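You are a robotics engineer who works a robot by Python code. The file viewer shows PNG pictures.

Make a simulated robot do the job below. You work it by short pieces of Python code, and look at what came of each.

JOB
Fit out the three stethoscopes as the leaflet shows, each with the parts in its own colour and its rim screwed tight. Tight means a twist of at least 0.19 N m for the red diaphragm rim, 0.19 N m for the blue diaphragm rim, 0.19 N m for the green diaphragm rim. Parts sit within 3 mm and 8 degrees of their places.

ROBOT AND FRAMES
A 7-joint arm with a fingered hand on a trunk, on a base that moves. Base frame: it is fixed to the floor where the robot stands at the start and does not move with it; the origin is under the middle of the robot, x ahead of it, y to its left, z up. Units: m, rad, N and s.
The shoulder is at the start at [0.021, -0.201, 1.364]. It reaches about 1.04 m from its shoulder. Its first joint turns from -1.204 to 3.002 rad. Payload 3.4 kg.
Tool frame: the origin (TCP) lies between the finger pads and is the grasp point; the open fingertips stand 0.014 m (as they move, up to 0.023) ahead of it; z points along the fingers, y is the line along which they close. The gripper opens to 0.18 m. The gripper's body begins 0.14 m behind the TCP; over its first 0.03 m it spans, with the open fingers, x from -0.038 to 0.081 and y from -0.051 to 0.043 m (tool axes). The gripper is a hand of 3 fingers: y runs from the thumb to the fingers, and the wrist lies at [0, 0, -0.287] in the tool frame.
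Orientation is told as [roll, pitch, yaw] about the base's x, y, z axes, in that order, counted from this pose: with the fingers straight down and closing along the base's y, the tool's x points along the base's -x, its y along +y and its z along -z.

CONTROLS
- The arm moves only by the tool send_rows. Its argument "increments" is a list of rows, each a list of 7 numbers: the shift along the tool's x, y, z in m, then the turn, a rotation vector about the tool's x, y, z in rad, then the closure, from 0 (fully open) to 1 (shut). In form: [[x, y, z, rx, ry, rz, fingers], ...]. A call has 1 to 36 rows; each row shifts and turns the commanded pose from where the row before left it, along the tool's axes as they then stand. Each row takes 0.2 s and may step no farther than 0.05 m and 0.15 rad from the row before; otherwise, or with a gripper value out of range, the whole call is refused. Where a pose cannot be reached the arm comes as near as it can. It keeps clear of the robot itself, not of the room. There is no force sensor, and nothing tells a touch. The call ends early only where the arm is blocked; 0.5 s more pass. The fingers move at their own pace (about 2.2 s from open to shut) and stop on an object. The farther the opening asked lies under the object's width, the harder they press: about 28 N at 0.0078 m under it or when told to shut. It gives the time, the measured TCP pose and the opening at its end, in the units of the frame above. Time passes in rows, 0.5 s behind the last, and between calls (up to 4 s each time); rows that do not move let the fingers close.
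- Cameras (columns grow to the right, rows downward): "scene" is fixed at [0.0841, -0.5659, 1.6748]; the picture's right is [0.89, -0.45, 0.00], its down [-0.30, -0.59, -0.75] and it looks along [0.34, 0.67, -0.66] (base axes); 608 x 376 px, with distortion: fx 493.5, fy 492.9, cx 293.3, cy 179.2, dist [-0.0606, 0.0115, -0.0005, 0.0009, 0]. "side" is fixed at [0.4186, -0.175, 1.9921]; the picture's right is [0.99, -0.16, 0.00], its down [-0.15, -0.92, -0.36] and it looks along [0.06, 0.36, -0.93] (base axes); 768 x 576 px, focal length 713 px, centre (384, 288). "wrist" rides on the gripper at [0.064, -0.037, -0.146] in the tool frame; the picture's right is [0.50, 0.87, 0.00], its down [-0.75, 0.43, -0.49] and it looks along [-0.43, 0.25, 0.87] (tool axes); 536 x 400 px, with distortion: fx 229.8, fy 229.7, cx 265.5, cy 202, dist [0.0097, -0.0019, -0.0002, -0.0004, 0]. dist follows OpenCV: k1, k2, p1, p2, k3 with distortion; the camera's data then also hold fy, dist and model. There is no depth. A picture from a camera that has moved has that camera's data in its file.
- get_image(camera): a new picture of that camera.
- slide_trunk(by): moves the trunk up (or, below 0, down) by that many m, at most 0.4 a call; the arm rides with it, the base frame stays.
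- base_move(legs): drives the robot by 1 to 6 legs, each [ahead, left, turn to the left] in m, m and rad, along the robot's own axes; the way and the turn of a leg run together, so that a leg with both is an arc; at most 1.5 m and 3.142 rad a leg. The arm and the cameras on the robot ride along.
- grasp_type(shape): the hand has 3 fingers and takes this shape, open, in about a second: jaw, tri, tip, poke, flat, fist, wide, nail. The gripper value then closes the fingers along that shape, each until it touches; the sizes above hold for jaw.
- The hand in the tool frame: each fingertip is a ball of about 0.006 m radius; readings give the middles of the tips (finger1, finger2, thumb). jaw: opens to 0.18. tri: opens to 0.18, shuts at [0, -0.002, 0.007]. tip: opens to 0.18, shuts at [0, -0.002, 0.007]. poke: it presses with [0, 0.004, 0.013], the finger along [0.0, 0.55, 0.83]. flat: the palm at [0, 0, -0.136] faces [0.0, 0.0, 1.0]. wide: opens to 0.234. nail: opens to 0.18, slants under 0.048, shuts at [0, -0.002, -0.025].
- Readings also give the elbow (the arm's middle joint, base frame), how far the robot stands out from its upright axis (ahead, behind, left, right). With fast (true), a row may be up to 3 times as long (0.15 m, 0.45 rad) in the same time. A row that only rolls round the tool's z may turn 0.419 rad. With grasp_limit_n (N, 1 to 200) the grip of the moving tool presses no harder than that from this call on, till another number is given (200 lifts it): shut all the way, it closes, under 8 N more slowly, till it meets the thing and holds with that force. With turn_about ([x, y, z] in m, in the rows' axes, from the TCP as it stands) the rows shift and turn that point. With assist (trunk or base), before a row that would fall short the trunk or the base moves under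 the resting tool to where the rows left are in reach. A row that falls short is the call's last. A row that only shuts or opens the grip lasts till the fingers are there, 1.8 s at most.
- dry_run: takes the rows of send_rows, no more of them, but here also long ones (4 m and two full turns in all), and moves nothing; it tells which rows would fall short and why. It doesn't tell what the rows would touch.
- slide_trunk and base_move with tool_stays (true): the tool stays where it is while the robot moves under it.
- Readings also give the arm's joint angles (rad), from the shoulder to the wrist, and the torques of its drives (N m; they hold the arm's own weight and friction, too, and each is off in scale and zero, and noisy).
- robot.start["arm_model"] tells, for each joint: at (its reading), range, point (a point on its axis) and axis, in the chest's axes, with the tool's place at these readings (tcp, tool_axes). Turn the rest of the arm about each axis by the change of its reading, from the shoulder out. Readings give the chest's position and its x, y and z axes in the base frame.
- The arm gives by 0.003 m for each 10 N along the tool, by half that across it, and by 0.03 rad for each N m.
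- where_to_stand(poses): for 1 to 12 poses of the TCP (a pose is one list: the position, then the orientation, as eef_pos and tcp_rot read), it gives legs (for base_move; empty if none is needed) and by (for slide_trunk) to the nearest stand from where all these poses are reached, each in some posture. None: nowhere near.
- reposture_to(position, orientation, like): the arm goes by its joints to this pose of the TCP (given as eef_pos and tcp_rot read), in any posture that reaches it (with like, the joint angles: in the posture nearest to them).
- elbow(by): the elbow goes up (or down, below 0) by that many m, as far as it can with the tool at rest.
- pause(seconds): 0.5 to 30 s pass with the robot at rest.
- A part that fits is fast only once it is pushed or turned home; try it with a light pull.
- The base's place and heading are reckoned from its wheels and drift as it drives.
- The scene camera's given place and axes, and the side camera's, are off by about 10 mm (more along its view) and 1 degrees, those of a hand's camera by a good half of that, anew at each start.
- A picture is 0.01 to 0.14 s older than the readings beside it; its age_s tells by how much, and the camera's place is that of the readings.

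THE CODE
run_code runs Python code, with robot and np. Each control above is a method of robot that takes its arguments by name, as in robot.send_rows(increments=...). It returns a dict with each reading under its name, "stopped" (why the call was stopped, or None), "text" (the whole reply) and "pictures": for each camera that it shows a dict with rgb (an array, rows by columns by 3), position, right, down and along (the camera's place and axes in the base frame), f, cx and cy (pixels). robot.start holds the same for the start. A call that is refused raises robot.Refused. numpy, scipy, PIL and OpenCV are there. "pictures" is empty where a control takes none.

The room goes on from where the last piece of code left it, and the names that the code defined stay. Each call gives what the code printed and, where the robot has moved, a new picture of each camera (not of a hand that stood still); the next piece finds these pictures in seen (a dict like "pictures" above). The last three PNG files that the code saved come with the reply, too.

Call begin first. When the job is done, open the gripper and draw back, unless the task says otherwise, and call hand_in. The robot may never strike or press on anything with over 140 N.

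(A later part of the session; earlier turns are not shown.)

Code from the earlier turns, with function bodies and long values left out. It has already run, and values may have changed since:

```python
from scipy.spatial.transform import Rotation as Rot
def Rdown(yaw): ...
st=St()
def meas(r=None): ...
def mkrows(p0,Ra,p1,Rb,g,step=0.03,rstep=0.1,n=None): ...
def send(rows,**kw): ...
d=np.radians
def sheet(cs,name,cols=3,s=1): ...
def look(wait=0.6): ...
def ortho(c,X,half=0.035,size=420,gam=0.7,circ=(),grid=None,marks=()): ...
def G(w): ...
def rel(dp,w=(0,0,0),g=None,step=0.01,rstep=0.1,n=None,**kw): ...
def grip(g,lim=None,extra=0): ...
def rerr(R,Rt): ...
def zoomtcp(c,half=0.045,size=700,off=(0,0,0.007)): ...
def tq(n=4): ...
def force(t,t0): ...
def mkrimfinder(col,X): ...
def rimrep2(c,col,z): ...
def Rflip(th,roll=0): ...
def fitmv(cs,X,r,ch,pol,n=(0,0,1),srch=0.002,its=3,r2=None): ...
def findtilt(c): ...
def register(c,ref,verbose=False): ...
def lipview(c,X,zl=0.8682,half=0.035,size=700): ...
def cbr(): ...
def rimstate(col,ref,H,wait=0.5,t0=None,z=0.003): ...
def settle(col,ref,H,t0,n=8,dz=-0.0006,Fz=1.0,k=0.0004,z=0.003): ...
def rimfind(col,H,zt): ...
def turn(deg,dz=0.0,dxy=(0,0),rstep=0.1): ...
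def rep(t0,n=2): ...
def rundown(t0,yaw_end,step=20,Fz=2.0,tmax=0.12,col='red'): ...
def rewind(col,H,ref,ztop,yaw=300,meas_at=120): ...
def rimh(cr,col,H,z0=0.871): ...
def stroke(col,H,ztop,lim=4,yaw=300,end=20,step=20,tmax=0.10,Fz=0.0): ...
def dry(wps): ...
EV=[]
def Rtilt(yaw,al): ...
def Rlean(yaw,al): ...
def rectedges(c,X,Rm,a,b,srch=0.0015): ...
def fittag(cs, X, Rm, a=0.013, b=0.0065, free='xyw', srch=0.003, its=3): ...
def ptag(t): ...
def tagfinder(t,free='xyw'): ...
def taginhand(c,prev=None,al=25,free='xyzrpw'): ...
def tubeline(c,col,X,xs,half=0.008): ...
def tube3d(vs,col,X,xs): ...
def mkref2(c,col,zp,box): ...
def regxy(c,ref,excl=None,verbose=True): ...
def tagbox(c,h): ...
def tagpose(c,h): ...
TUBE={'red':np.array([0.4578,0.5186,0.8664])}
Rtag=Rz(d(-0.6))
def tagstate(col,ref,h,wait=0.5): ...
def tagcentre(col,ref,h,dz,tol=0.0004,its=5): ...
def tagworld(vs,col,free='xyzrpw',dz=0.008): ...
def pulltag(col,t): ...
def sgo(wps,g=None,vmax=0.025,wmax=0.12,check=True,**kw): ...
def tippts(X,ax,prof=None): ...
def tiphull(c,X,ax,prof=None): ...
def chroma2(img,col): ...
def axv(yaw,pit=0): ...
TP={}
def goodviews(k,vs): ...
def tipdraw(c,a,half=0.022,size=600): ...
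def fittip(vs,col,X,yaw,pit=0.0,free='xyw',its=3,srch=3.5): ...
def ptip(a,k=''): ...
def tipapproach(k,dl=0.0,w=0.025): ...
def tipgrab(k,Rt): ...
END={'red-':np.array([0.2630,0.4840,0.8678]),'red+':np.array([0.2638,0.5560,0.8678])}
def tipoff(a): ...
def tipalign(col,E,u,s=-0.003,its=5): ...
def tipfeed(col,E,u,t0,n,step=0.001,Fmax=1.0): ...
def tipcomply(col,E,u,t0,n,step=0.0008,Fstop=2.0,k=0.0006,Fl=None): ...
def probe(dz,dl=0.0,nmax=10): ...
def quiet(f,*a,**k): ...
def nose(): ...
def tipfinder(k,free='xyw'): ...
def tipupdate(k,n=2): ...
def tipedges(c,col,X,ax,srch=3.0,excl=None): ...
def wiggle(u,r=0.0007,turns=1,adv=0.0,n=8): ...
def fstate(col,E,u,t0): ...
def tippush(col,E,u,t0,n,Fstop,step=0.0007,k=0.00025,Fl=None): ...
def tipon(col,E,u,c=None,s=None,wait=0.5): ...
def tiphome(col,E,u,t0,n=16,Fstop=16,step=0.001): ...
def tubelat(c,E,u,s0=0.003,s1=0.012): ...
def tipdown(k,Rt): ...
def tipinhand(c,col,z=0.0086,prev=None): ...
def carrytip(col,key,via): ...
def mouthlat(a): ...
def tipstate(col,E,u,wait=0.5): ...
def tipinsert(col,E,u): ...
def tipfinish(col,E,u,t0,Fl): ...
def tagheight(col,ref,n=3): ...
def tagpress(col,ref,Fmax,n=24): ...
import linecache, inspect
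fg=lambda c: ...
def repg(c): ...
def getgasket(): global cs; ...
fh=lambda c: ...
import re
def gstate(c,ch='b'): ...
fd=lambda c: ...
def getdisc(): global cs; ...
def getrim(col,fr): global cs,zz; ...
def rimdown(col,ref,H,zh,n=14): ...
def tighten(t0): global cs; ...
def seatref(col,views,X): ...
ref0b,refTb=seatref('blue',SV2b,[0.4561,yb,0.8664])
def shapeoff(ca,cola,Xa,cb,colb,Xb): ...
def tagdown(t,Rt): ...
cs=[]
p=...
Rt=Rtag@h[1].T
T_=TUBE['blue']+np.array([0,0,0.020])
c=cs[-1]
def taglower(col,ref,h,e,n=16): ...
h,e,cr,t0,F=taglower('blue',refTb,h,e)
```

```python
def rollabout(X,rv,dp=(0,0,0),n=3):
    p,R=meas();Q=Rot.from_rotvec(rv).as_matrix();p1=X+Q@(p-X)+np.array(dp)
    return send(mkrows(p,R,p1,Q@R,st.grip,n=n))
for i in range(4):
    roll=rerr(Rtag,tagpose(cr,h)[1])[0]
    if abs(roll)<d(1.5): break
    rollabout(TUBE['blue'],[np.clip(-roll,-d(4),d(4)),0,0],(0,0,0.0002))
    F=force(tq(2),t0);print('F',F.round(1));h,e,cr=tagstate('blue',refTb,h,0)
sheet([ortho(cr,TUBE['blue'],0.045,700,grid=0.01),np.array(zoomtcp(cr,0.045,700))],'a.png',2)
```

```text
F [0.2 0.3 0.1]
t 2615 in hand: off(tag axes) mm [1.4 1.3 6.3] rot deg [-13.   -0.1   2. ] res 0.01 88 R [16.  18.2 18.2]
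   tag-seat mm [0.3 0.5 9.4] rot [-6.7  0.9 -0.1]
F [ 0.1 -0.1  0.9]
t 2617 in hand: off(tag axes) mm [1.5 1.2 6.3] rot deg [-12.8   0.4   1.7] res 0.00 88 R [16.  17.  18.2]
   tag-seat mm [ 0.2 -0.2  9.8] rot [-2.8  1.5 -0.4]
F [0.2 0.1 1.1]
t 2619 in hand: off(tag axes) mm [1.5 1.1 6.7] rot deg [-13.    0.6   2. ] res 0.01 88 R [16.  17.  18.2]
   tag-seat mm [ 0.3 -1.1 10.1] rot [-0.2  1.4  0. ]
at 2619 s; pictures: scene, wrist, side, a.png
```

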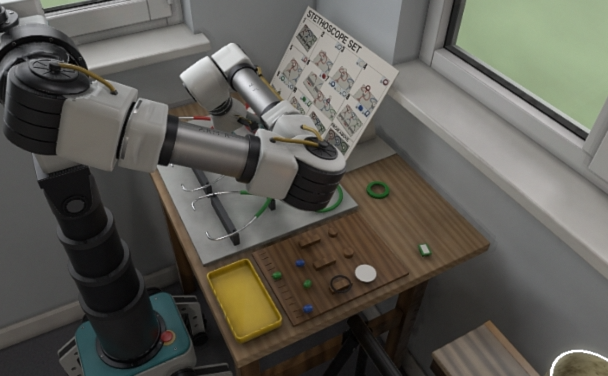

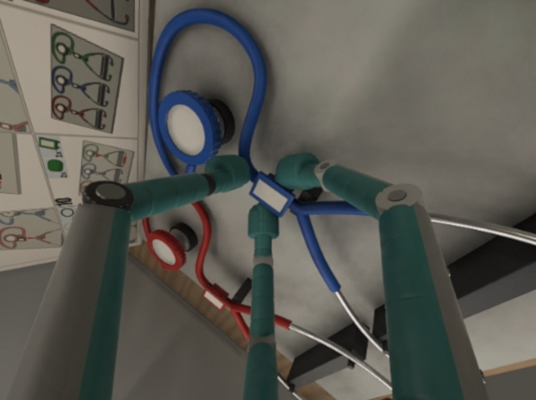

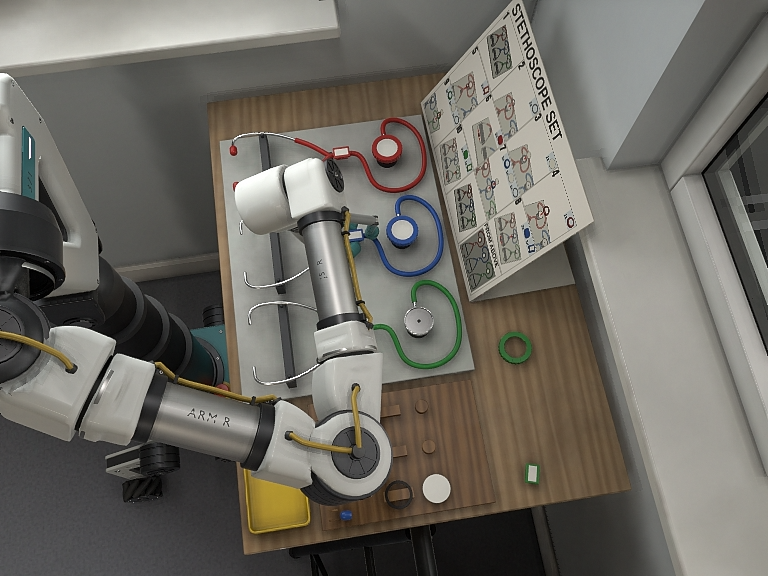

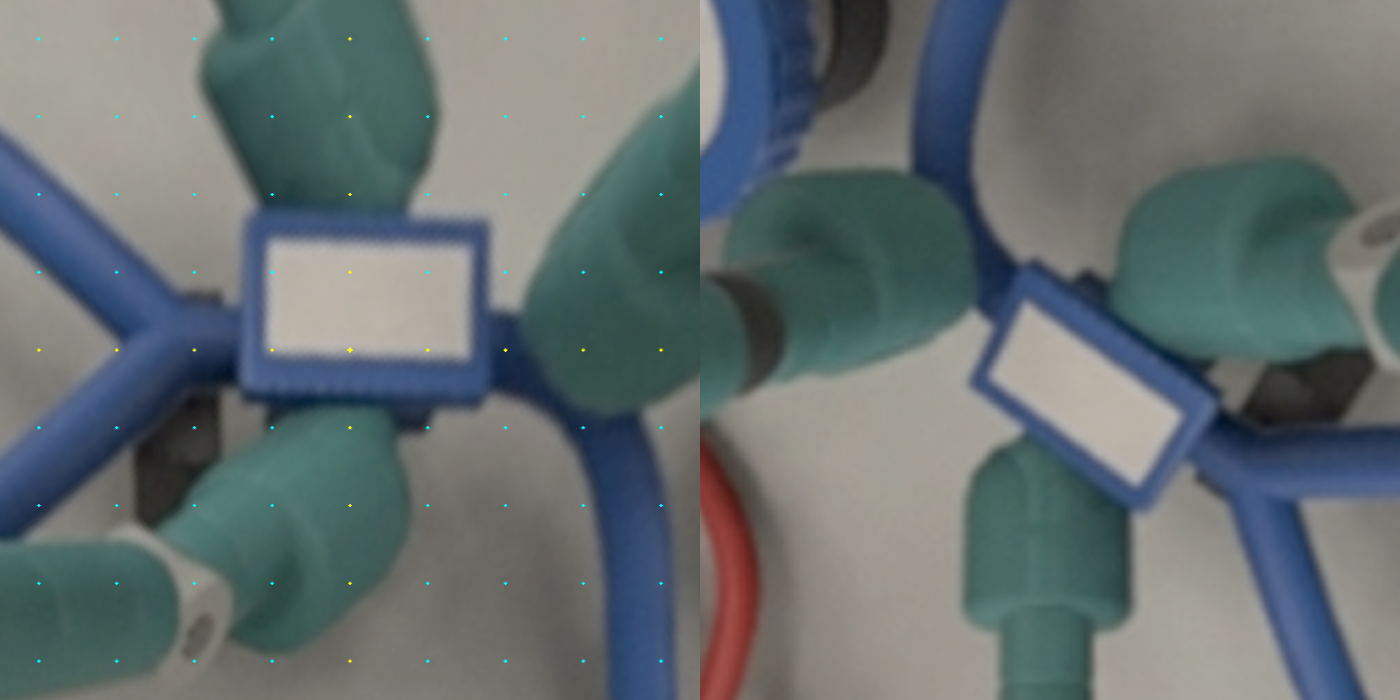

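```python
grip(G(0.034),extra=1)
h,e,cr=tagstate('blue',refTb,h)
rel([0,0,0.014],step=0.003)
sgo([(TUBE['blue']+np.array([0,0,0.034]),Rdown(d(90)))],vmax=0.01,wmax=0.08)
c=look();cr=regxy(c,refTb,tagbox(dict(P=TUBE['blue']+np.array([0,0,0.008]),R=np.eye(3)),(np.zeros(3),Rtag)));t=tagworld([cr],'blue')
sheet([ortho(cr,TUBE['blue']+np.array([0,0,0.008]),0.045,700,grid=0.01),np.array(zoomtcp(cr,0.045,700))],'a.png',2)
```

```text
t 2621 in hand: off(tag axes) mm [0.7 0.7 6.1] rot deg [-7.8 -1.   2.1] res 0.00 88 R [23.6 22.5 23.5]
   tag-seat mm [-0.5 -1.4  9.4] rot [ 4.9 -0.4 -0. ]
 regxy [-0.18 -0.39 -0.02  0.  ] 326 0.32
tag-seat mm [-0.2 -0.9  8.6] rot [5.1 1.1 0.4] res 0.00 88
at 2625 s; pictures: scene, wrist, side, a.png
```

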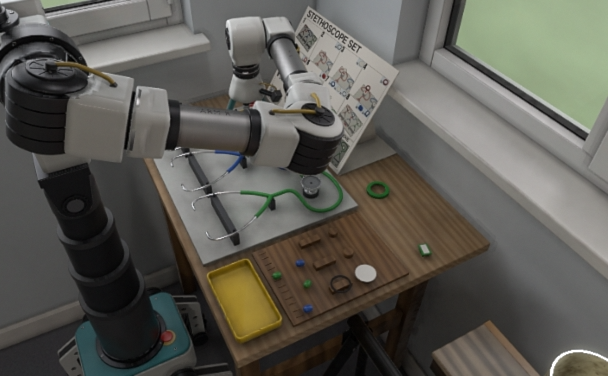

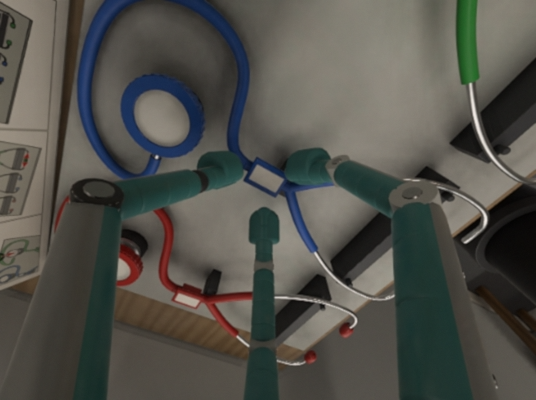

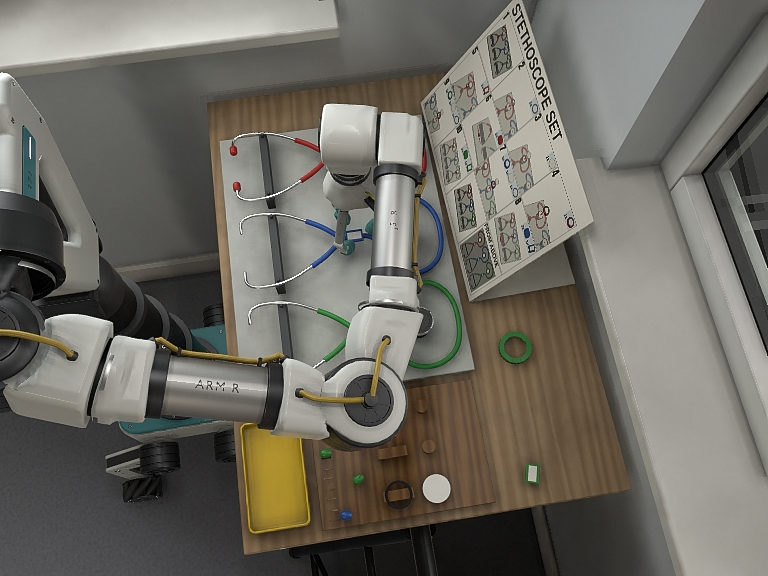

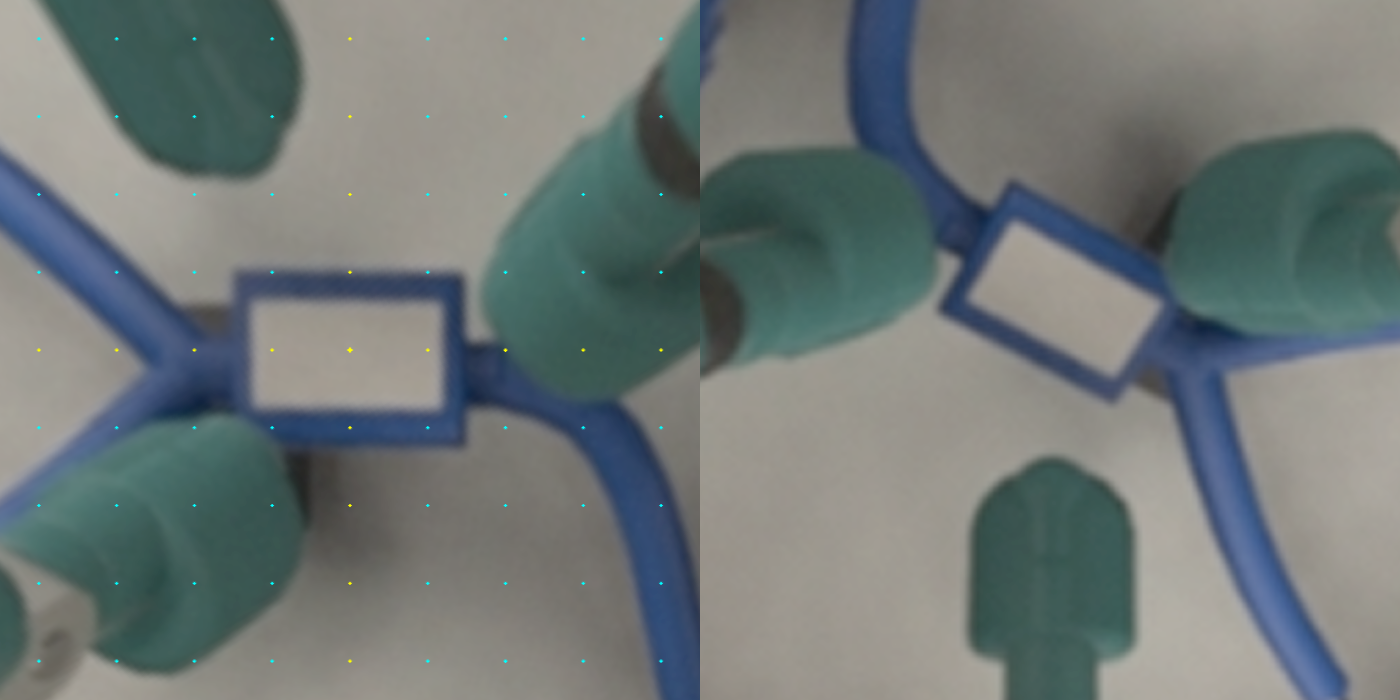

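```python
tagpress('blue',refTb,13)
vs=[]
for yw in (90,150,210,270):
    sgo([(TUBE['blue']+np.array([0,0,0.034]),Rdown(d(yw)))],wmax=0.14);c=look();vs.append(c)
    t=tagworld([c],'blue')
t=tagworld(vs,'blue')
sheet([ortho(c,TUBE['blue']+np.array([0,0,0.008]),0.035,440,grid=0.01) for c in vs],'a.png',4)
```

```text
regxy [ 0.65 -0.99 -0.07  0.01] 272 0.68
[ 0.2364 -0.2177 -0.422 ]
0 P [0.4552 0.3514 0.8923] F [-0.1 -0.1 -0.3] t7 0.14 [6.  3.9 6.2]
1 P [0.4558 0.3524 0.8917] F [0.3 0.7 3. ] t7 0.12 [6.1 4.  6.2]
2 P [0.4559 0.3524 0.8916] F [-0.   0.5  4.2] t7 0.15 [6.1 4.  6.2]
3 P [0.4559 0.3524 0.8916] F [-0.1  0.5  4.1] t7 0.14 [6.1 4.  6.2]
4 P [0.4558 0.3524 0.8915] F [-0.3  0.3  6.3] t7 0.13 [6.1 4.  6.2]
5 P [0.4558 0.3524 0.8915] F [-0.4 -0.1  8.7] t7 0.14 [6.1 4.  6.2]
6 P [0.4558 0.3524 0.8915] F [-0.3 -0.1  8.7] t7 0.15 [6.1 4.  6.2]
7 P [0.456  0.3525 0.8914] F [-1.  -2.1 11.5] t7 0.17 [6.1 4.  5. ]
8 P [0.4559 0.3525 0.8913] F [-0.6 -1.1 13.2] t7 0.15 [6.1 4.  5. ]
tag-seat mm [-1.3  0.5  9.8] rot [-0.5 -0.4 -0.2] res 0.01 88
tag-seat mm [-1.3  0.2  9.3] rot [0.5 1.  0.1] res 0.00 88
tag-seat mm [ 0.4  0.  10.6] rot [ 0.1  0.6 -0.1] res 0.01 88
tag-seat mm [ 0.6  0.9 10.3] rot [-0.  -0.1 -0. ] res 0.00 88
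tag-seat mm [-0.2  0.2 10.7] rot [-1.1  0.3  0.1] res 0.29 352
at 2660 s; pictures: scene, wrist, side, a.png
```

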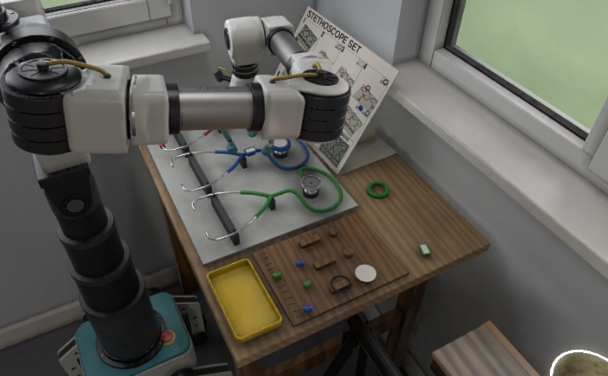

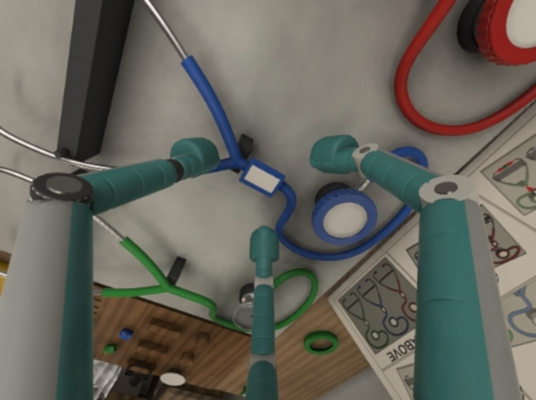

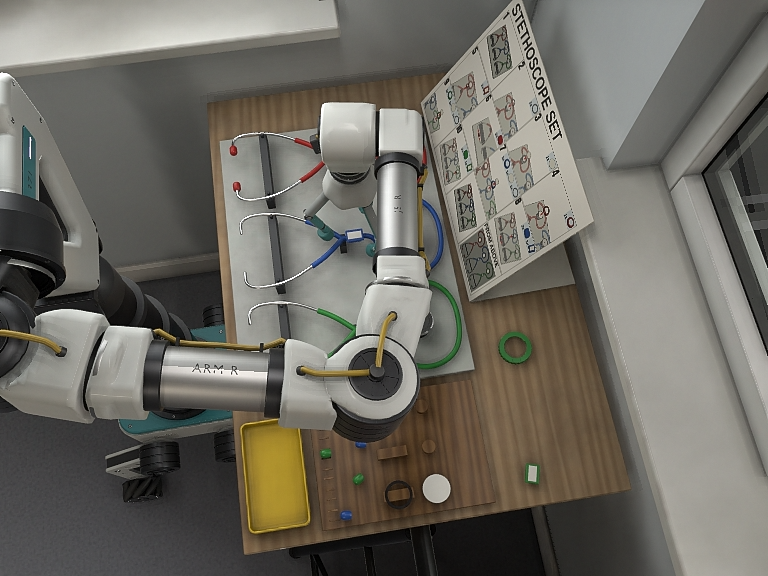

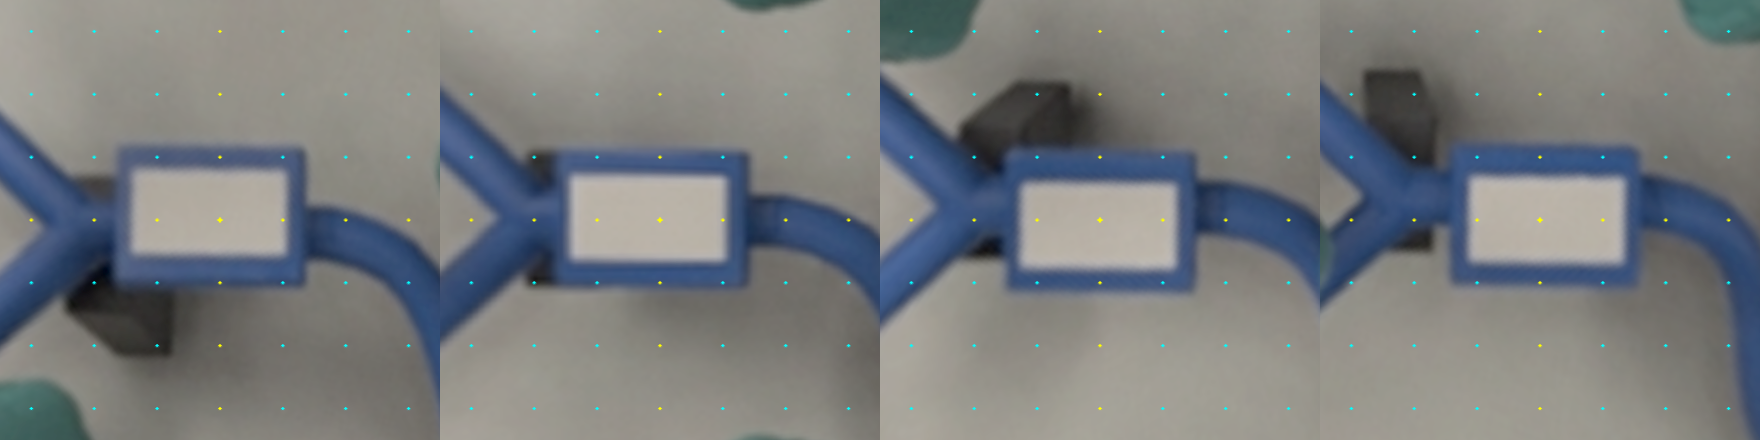

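```python
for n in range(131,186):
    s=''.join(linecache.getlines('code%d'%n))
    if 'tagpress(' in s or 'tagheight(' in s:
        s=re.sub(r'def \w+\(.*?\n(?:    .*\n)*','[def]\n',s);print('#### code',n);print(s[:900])
sgo([(TUBE['blue']+np.array([0,0,0.036]),Rdown(d(160)))],wmax=0.14)
cr=tagheight('blue',refTb)
```

```text
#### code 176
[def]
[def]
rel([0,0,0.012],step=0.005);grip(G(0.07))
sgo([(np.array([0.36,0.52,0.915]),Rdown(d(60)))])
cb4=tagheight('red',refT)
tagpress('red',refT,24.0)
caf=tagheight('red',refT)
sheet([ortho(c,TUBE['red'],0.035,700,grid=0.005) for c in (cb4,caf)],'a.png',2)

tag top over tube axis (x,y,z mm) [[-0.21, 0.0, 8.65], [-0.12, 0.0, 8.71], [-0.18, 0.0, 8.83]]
at 2673 s; pictures: scene, wrist, side
```

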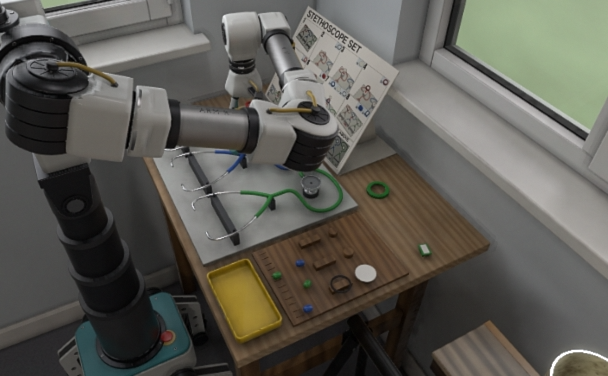

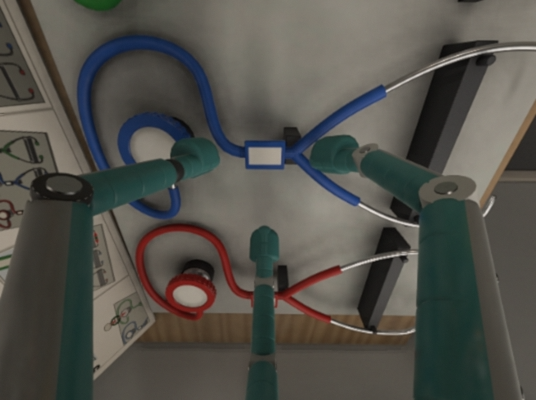

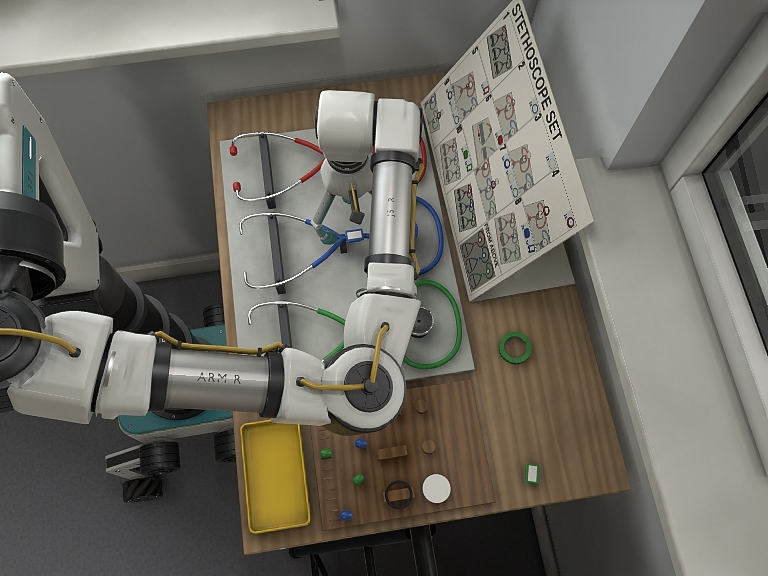

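```python
t=dict(X=TUBE['blue']+np.array([-0.0002,0,0.0088]),R=Rtag)
cs=[]
F=pulltag('blue',t)
sheet([np.array(zoomtcp(c,0.035,450)) for c in (cs[0],cs[-1])],'a.png',2)
```

```text
tag [0.4559 0.3504 0.8752] ang -0.5 n [-0. -0.  1.] a,b 12.26 6.80 res 0.01 88
servo err mm [-1.81  0.71 -8.54] rot [ 0.001  -0.0023 -0.0038]
  tag [0.4562 0.3513 0.8752] ang -0.4 n [-0. -0.  1.] a,b 12.26 6.80 res 0.00 88
servo err mm [ 0.31  0.13 -0.03] rot [ 0.0013 -0.0031 -0.004 ]
0 P [0.4611 0.3512 0.888 ] F [ 0.1  0.1 -0.2] t7 0.12 
1 P [0.461  0.3516 0.8862] F [ 0.1  0.  -0.1] t7 0.14 
2 P [0.4608 0.3507 0.8832] F [ 0.1  0.1 -0.2] t7 0.14 
t 2693 in hand: off(tag axes) mm [ 0.5 -0.3  2.4] rot deg [-0.5  0.  -0.1] res 0.00 88 R [18.1 18.5 16.7]
t 2697 in hand: off(tag axes) mm [ 0.5 -0.2  2.4] rot deg [-0.3 -0.3 -0.3] res 0.00 88 R [17.  16.7 16.7]
F [-0.2 -0.4 -0.3] tag z 0.8761
t 2699 in hand: off(tag axes) mm [0.5 0.5 1.6] rot deg [-0.4 -0.1 -0.2] res 0.00 88 R [17.  18.1 16.7]
F [ 0.4  0.7 -2.4] tag z 0.876
at 2699 s; pictures: scene, wrist, side, a.png
```

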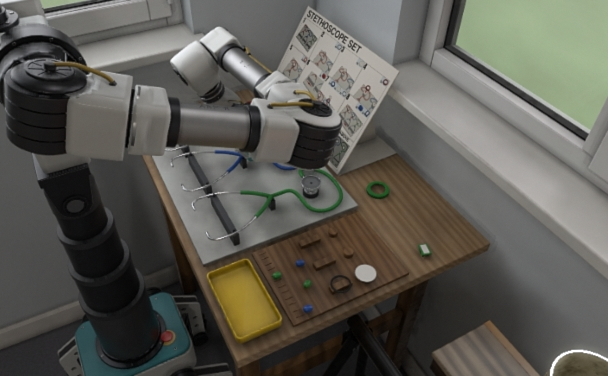

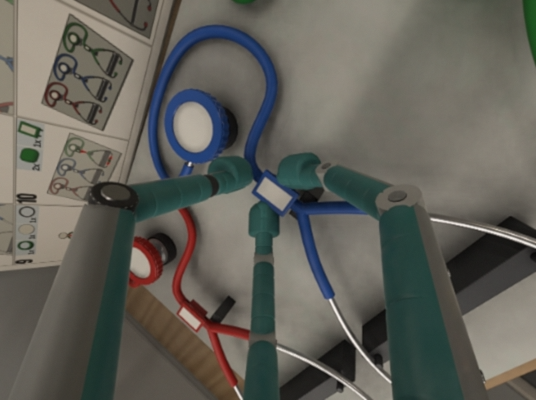

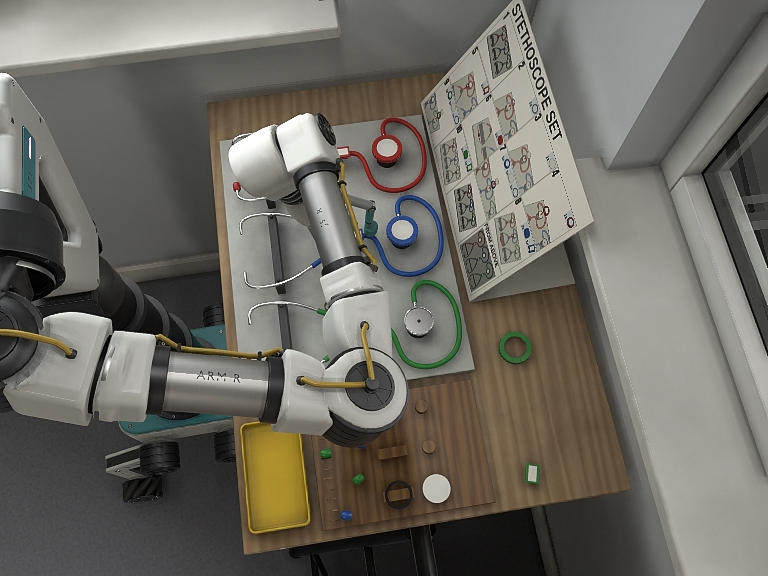

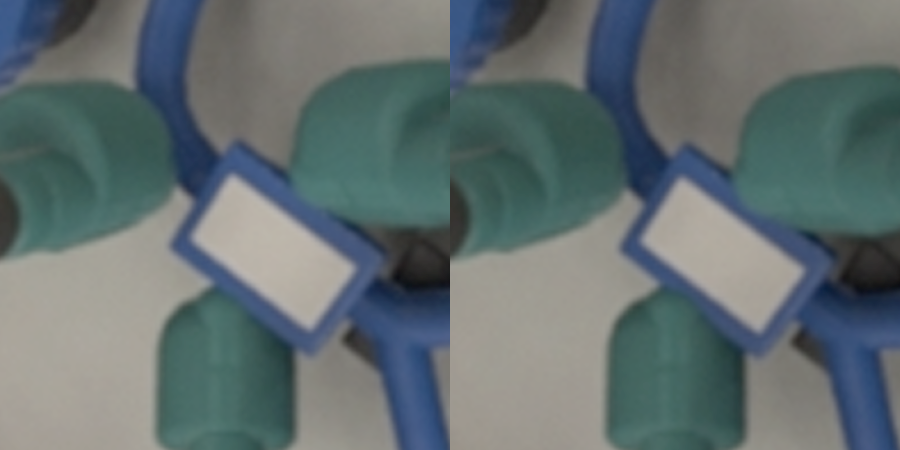

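```python
grip(G(0.036),extra=1)
rel([0,0,0.016],step=0.003)
sgo([(TUBE['blue']+np.array([0,0,0.05]),Rdown(d(100)))],vmax=0.015)
c=look();t=tagworld([c],'blue')
grip(G(0.07))
for yw in (300,240,180,120,60):
    print(yw,dry([(np.array([0.40,0.352,0.915]),Rdown(d(170))),(np.array([0.33,0.352,0.915]),Rdown(d((170+yw)/2))),(np.array([0.262,0.352,0.903]),Rdown(d(yw)))])[:300])
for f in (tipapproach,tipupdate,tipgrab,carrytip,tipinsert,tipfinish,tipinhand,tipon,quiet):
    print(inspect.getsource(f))
print(END,TP)
```

```text
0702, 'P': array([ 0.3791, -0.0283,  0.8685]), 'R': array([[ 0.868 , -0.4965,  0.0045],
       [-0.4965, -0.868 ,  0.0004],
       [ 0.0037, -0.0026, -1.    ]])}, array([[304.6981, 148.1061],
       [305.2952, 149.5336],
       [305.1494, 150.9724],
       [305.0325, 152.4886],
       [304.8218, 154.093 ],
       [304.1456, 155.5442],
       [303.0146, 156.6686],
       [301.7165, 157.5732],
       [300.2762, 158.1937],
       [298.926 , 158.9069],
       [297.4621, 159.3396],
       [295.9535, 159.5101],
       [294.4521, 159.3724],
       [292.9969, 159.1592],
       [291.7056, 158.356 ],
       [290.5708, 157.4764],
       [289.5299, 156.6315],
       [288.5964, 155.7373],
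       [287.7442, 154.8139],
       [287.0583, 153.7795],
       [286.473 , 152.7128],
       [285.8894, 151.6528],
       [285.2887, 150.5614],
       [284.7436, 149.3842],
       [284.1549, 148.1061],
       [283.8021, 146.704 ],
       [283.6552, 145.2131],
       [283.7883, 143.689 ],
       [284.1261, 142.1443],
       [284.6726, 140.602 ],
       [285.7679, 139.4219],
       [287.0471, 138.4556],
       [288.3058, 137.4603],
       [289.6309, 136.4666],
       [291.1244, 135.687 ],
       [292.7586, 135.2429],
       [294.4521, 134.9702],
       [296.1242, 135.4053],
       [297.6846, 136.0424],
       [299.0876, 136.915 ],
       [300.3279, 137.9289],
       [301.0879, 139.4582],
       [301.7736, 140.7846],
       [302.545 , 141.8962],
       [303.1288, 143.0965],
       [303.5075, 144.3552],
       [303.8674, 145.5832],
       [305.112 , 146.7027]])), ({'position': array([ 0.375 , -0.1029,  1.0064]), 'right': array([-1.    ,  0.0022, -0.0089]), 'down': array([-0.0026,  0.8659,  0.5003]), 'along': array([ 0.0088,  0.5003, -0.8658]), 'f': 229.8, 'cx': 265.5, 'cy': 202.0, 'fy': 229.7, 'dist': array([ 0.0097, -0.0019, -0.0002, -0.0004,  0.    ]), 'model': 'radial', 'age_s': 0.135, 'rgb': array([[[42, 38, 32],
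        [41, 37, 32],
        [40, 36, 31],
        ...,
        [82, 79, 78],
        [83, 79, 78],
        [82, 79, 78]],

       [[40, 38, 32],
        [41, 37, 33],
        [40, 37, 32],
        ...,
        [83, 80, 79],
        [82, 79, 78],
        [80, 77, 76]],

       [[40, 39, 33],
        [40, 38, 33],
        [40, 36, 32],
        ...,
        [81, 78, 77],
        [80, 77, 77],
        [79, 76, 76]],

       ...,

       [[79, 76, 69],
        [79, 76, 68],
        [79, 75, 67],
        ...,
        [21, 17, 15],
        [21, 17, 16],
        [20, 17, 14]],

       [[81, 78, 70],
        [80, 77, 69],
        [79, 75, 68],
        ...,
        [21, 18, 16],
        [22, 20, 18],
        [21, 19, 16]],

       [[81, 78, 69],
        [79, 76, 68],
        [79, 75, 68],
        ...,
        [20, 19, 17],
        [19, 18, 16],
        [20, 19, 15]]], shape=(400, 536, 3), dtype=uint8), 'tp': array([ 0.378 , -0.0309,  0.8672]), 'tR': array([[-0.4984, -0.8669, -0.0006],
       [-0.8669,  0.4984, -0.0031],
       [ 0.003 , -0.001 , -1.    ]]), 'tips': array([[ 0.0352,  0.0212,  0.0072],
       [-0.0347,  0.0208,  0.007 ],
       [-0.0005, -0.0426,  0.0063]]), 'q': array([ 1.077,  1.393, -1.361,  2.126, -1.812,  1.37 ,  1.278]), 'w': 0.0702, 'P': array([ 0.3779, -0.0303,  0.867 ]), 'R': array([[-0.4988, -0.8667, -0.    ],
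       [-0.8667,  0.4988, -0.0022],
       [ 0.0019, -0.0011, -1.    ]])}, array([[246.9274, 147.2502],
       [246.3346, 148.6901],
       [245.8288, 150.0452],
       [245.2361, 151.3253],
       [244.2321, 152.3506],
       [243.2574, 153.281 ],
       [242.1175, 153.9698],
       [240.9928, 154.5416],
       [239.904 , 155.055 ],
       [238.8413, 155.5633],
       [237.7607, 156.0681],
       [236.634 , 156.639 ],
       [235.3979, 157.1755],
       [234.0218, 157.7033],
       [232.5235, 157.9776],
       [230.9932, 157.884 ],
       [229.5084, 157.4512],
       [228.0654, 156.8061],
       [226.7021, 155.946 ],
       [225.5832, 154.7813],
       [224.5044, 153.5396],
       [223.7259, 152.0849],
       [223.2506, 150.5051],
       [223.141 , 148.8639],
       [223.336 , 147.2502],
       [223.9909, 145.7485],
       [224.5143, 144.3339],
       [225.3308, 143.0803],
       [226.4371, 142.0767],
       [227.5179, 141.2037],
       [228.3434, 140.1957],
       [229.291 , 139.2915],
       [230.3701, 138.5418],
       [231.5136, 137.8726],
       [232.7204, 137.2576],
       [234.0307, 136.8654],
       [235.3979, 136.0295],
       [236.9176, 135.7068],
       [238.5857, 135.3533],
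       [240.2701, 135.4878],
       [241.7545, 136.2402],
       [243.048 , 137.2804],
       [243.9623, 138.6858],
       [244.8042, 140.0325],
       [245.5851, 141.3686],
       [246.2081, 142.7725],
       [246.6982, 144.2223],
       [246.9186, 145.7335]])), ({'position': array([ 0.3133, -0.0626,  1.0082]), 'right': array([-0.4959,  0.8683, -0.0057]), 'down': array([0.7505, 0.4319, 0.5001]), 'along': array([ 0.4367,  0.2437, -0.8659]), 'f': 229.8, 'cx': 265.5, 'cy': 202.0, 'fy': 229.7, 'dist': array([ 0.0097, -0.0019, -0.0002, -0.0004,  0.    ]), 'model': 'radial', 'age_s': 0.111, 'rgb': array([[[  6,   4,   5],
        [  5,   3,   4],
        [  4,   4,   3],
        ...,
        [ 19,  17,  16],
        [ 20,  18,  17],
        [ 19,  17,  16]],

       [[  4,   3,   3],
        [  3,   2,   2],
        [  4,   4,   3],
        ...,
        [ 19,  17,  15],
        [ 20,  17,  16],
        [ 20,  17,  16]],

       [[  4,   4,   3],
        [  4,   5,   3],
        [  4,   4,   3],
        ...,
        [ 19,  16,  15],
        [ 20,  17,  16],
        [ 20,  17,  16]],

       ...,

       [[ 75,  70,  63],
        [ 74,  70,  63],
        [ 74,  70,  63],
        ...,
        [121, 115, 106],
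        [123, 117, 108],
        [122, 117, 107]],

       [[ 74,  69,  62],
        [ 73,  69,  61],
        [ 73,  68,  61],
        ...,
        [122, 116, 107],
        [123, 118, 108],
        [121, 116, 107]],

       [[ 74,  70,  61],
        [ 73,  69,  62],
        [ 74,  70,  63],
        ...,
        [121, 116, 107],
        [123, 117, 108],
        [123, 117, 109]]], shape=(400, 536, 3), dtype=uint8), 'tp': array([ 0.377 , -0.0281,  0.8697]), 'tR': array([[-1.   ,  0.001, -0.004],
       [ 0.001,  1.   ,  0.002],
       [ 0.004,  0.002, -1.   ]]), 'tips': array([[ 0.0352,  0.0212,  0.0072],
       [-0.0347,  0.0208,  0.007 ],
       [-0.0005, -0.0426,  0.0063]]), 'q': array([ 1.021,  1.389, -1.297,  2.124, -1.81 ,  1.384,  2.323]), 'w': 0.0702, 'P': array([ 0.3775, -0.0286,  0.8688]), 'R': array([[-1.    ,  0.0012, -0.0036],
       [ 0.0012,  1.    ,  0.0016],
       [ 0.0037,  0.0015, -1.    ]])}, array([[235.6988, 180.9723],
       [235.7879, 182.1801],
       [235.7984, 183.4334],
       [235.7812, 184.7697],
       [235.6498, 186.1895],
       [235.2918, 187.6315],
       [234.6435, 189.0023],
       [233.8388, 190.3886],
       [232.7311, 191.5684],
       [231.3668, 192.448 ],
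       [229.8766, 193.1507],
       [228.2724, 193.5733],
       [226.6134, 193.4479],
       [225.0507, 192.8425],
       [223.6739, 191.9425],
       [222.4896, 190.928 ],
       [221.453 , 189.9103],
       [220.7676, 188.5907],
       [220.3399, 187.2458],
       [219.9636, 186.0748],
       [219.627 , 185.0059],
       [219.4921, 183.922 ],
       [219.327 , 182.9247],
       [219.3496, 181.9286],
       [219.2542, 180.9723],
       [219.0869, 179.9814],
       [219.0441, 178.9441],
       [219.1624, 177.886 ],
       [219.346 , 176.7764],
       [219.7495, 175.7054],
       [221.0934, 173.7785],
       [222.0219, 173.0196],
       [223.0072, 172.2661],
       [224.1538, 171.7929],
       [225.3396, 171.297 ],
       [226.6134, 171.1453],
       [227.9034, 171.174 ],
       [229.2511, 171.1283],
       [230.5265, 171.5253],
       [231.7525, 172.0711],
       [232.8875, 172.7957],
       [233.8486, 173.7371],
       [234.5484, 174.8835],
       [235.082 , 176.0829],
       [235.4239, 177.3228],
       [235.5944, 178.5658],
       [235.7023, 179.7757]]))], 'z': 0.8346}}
at 2706 s; pictures: scene, wrist, side
```

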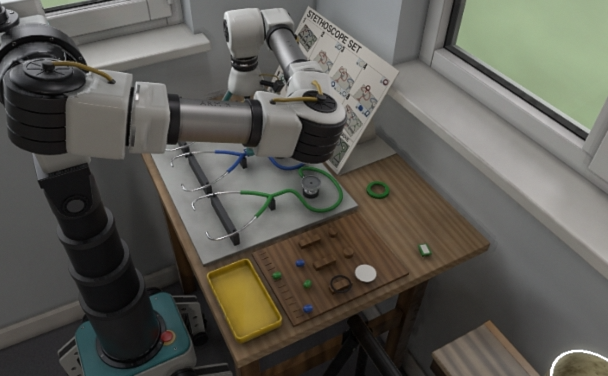

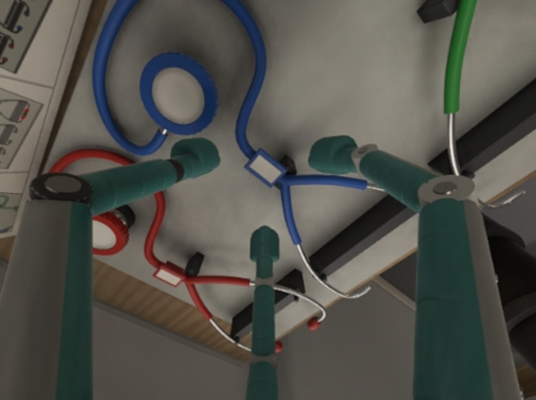

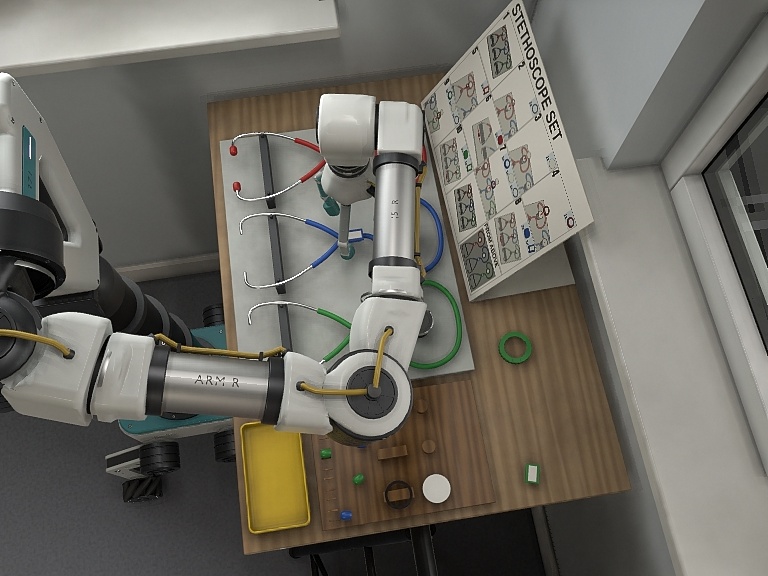

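```python
for yw in (300,240,180,120,60):
    print(yw,dry([(np.array([0.40,0.352,0.915]),Rdown(d(170))),(np.array([0.33,0.352,0.915]),Rdown(d((170+yw)/2))),(np.array([0.262,0.352,0.903]),Rdown(d(yw)))])[:200])
print(END,{k:(v['X'],v['yaw']) for k,v in TP.items()})
```

```text
300 every row is in reach
fingertips at the last pose, as now bent (base frame): [[0.262, 0.392, 0.897], [0.298, 0.331, 0.897], [0.227, 0.33, 0.897]]
240 every row is in reach
fingertips at the last pose, as now bent (base frame): [[0.298, 0.371, 0.897], [0.263, 0.31, 0.897], [0.227, 0.371, 0.897]]
180 every row is in reach
fingertips at the last pose, as now bent (base frame): [[0.298, 0.329, 0.897], [0.227, 0.329, 0.897], [0.262, 0.391, 0.897]]
120 every row is in reach
fingertips at the last pose, as now bent (base frame): [[0.262, 0.309, 0.897], [0.226, 0.37, 0.897], [0.297, 0.371, 0.897]]
60 every row is in reach
fingertips at the last pose, as now bent (base frame): [[0.226, 0.33, 0.897], [0.261, 0.391, 0.897], [0.298, 0.33, 0.897]]
{'red-': array([0.263 , 0.484 , 0.8681]), 'red+': array([0.2638, 0.556 , 0.8681])} {'r1': (array([0.4197, 0.4422, 0.8385]), np.float64(1.7348238681194084)), 'r2': (array([ 0.3583, -0.035 ,  0.8345]), np.float64(0.017453292519943295)), 'b1': (array([0.411 , 0.0035, 0.8346]), np.float64(-0.18871810848313486)), 'b2': (array([ 0.3723, -0.102 ,  0.8348]), np.float64(-0.08438855308123017)), 'g1': (array([ 0.3544, -0.0033,  0.8351]), np.float64(-0.037805734378513485)), 'g2': (array([ 0.3995, -0.0516,  0.8347]), np.float64(0.5549590737675492))}
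at 2706 s; pictures: scene, wrist, side
```

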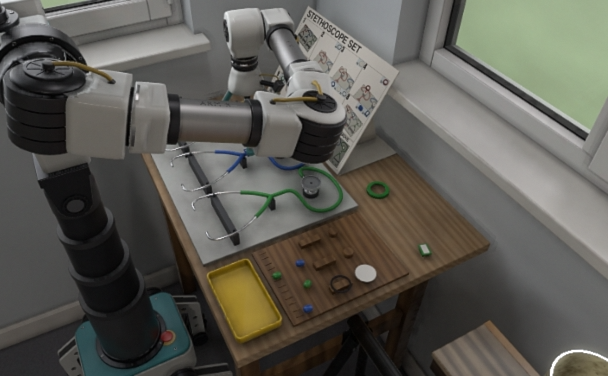

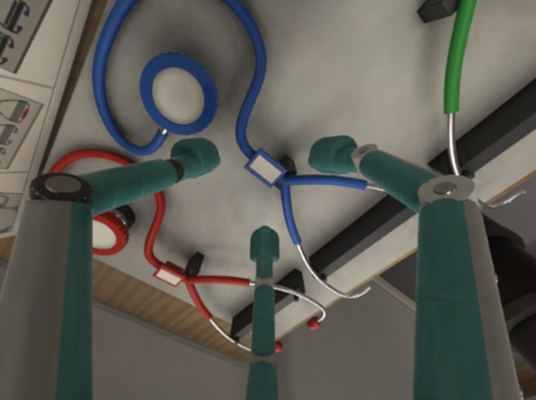

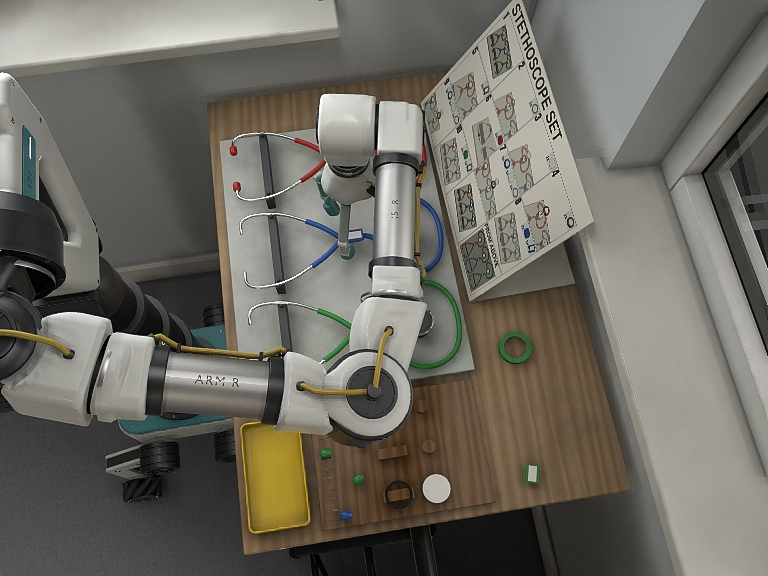

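```python
SH={'blue':TUBE['blue']-TUBE['red']};print(SH)
for s_ in '-+': END['blue'+s_]=END['red'+s_]+SH['blue']
sgo([(np.array([0.40,0.352,0.915]),Rdown(d(170))),(np.array([0.33,0.352,0.915]),Rdown(d(260)))])
EVb=[]
for yw in (300,240,180,120,60):
    sgo([(np.array([0.262,0.518,0.903])+SH['blue'],Rdown(d(yw)))],wmax=0.14);EVb.append(look())
print(EVb[-1]['q'])
ims=[]
for s_ in '-+':
    ims+=[ortho(c,END['red'+s_],0.012,340,grid=0.004) for c in EV]
    ims+=[ortho(c,END['blue'+s_],0.012,340,grid=0.004) for c in EVb]
sheet(ims,'a.png',5)
```

```text
{'blue': array([-0.0017, -0.1682,  0.    ])}
[ 1.208  0.23  -1.55   2.166 -1.918  1.723  2.433]
at 2730 s; pictures: scene, wrist, side, a.png
```

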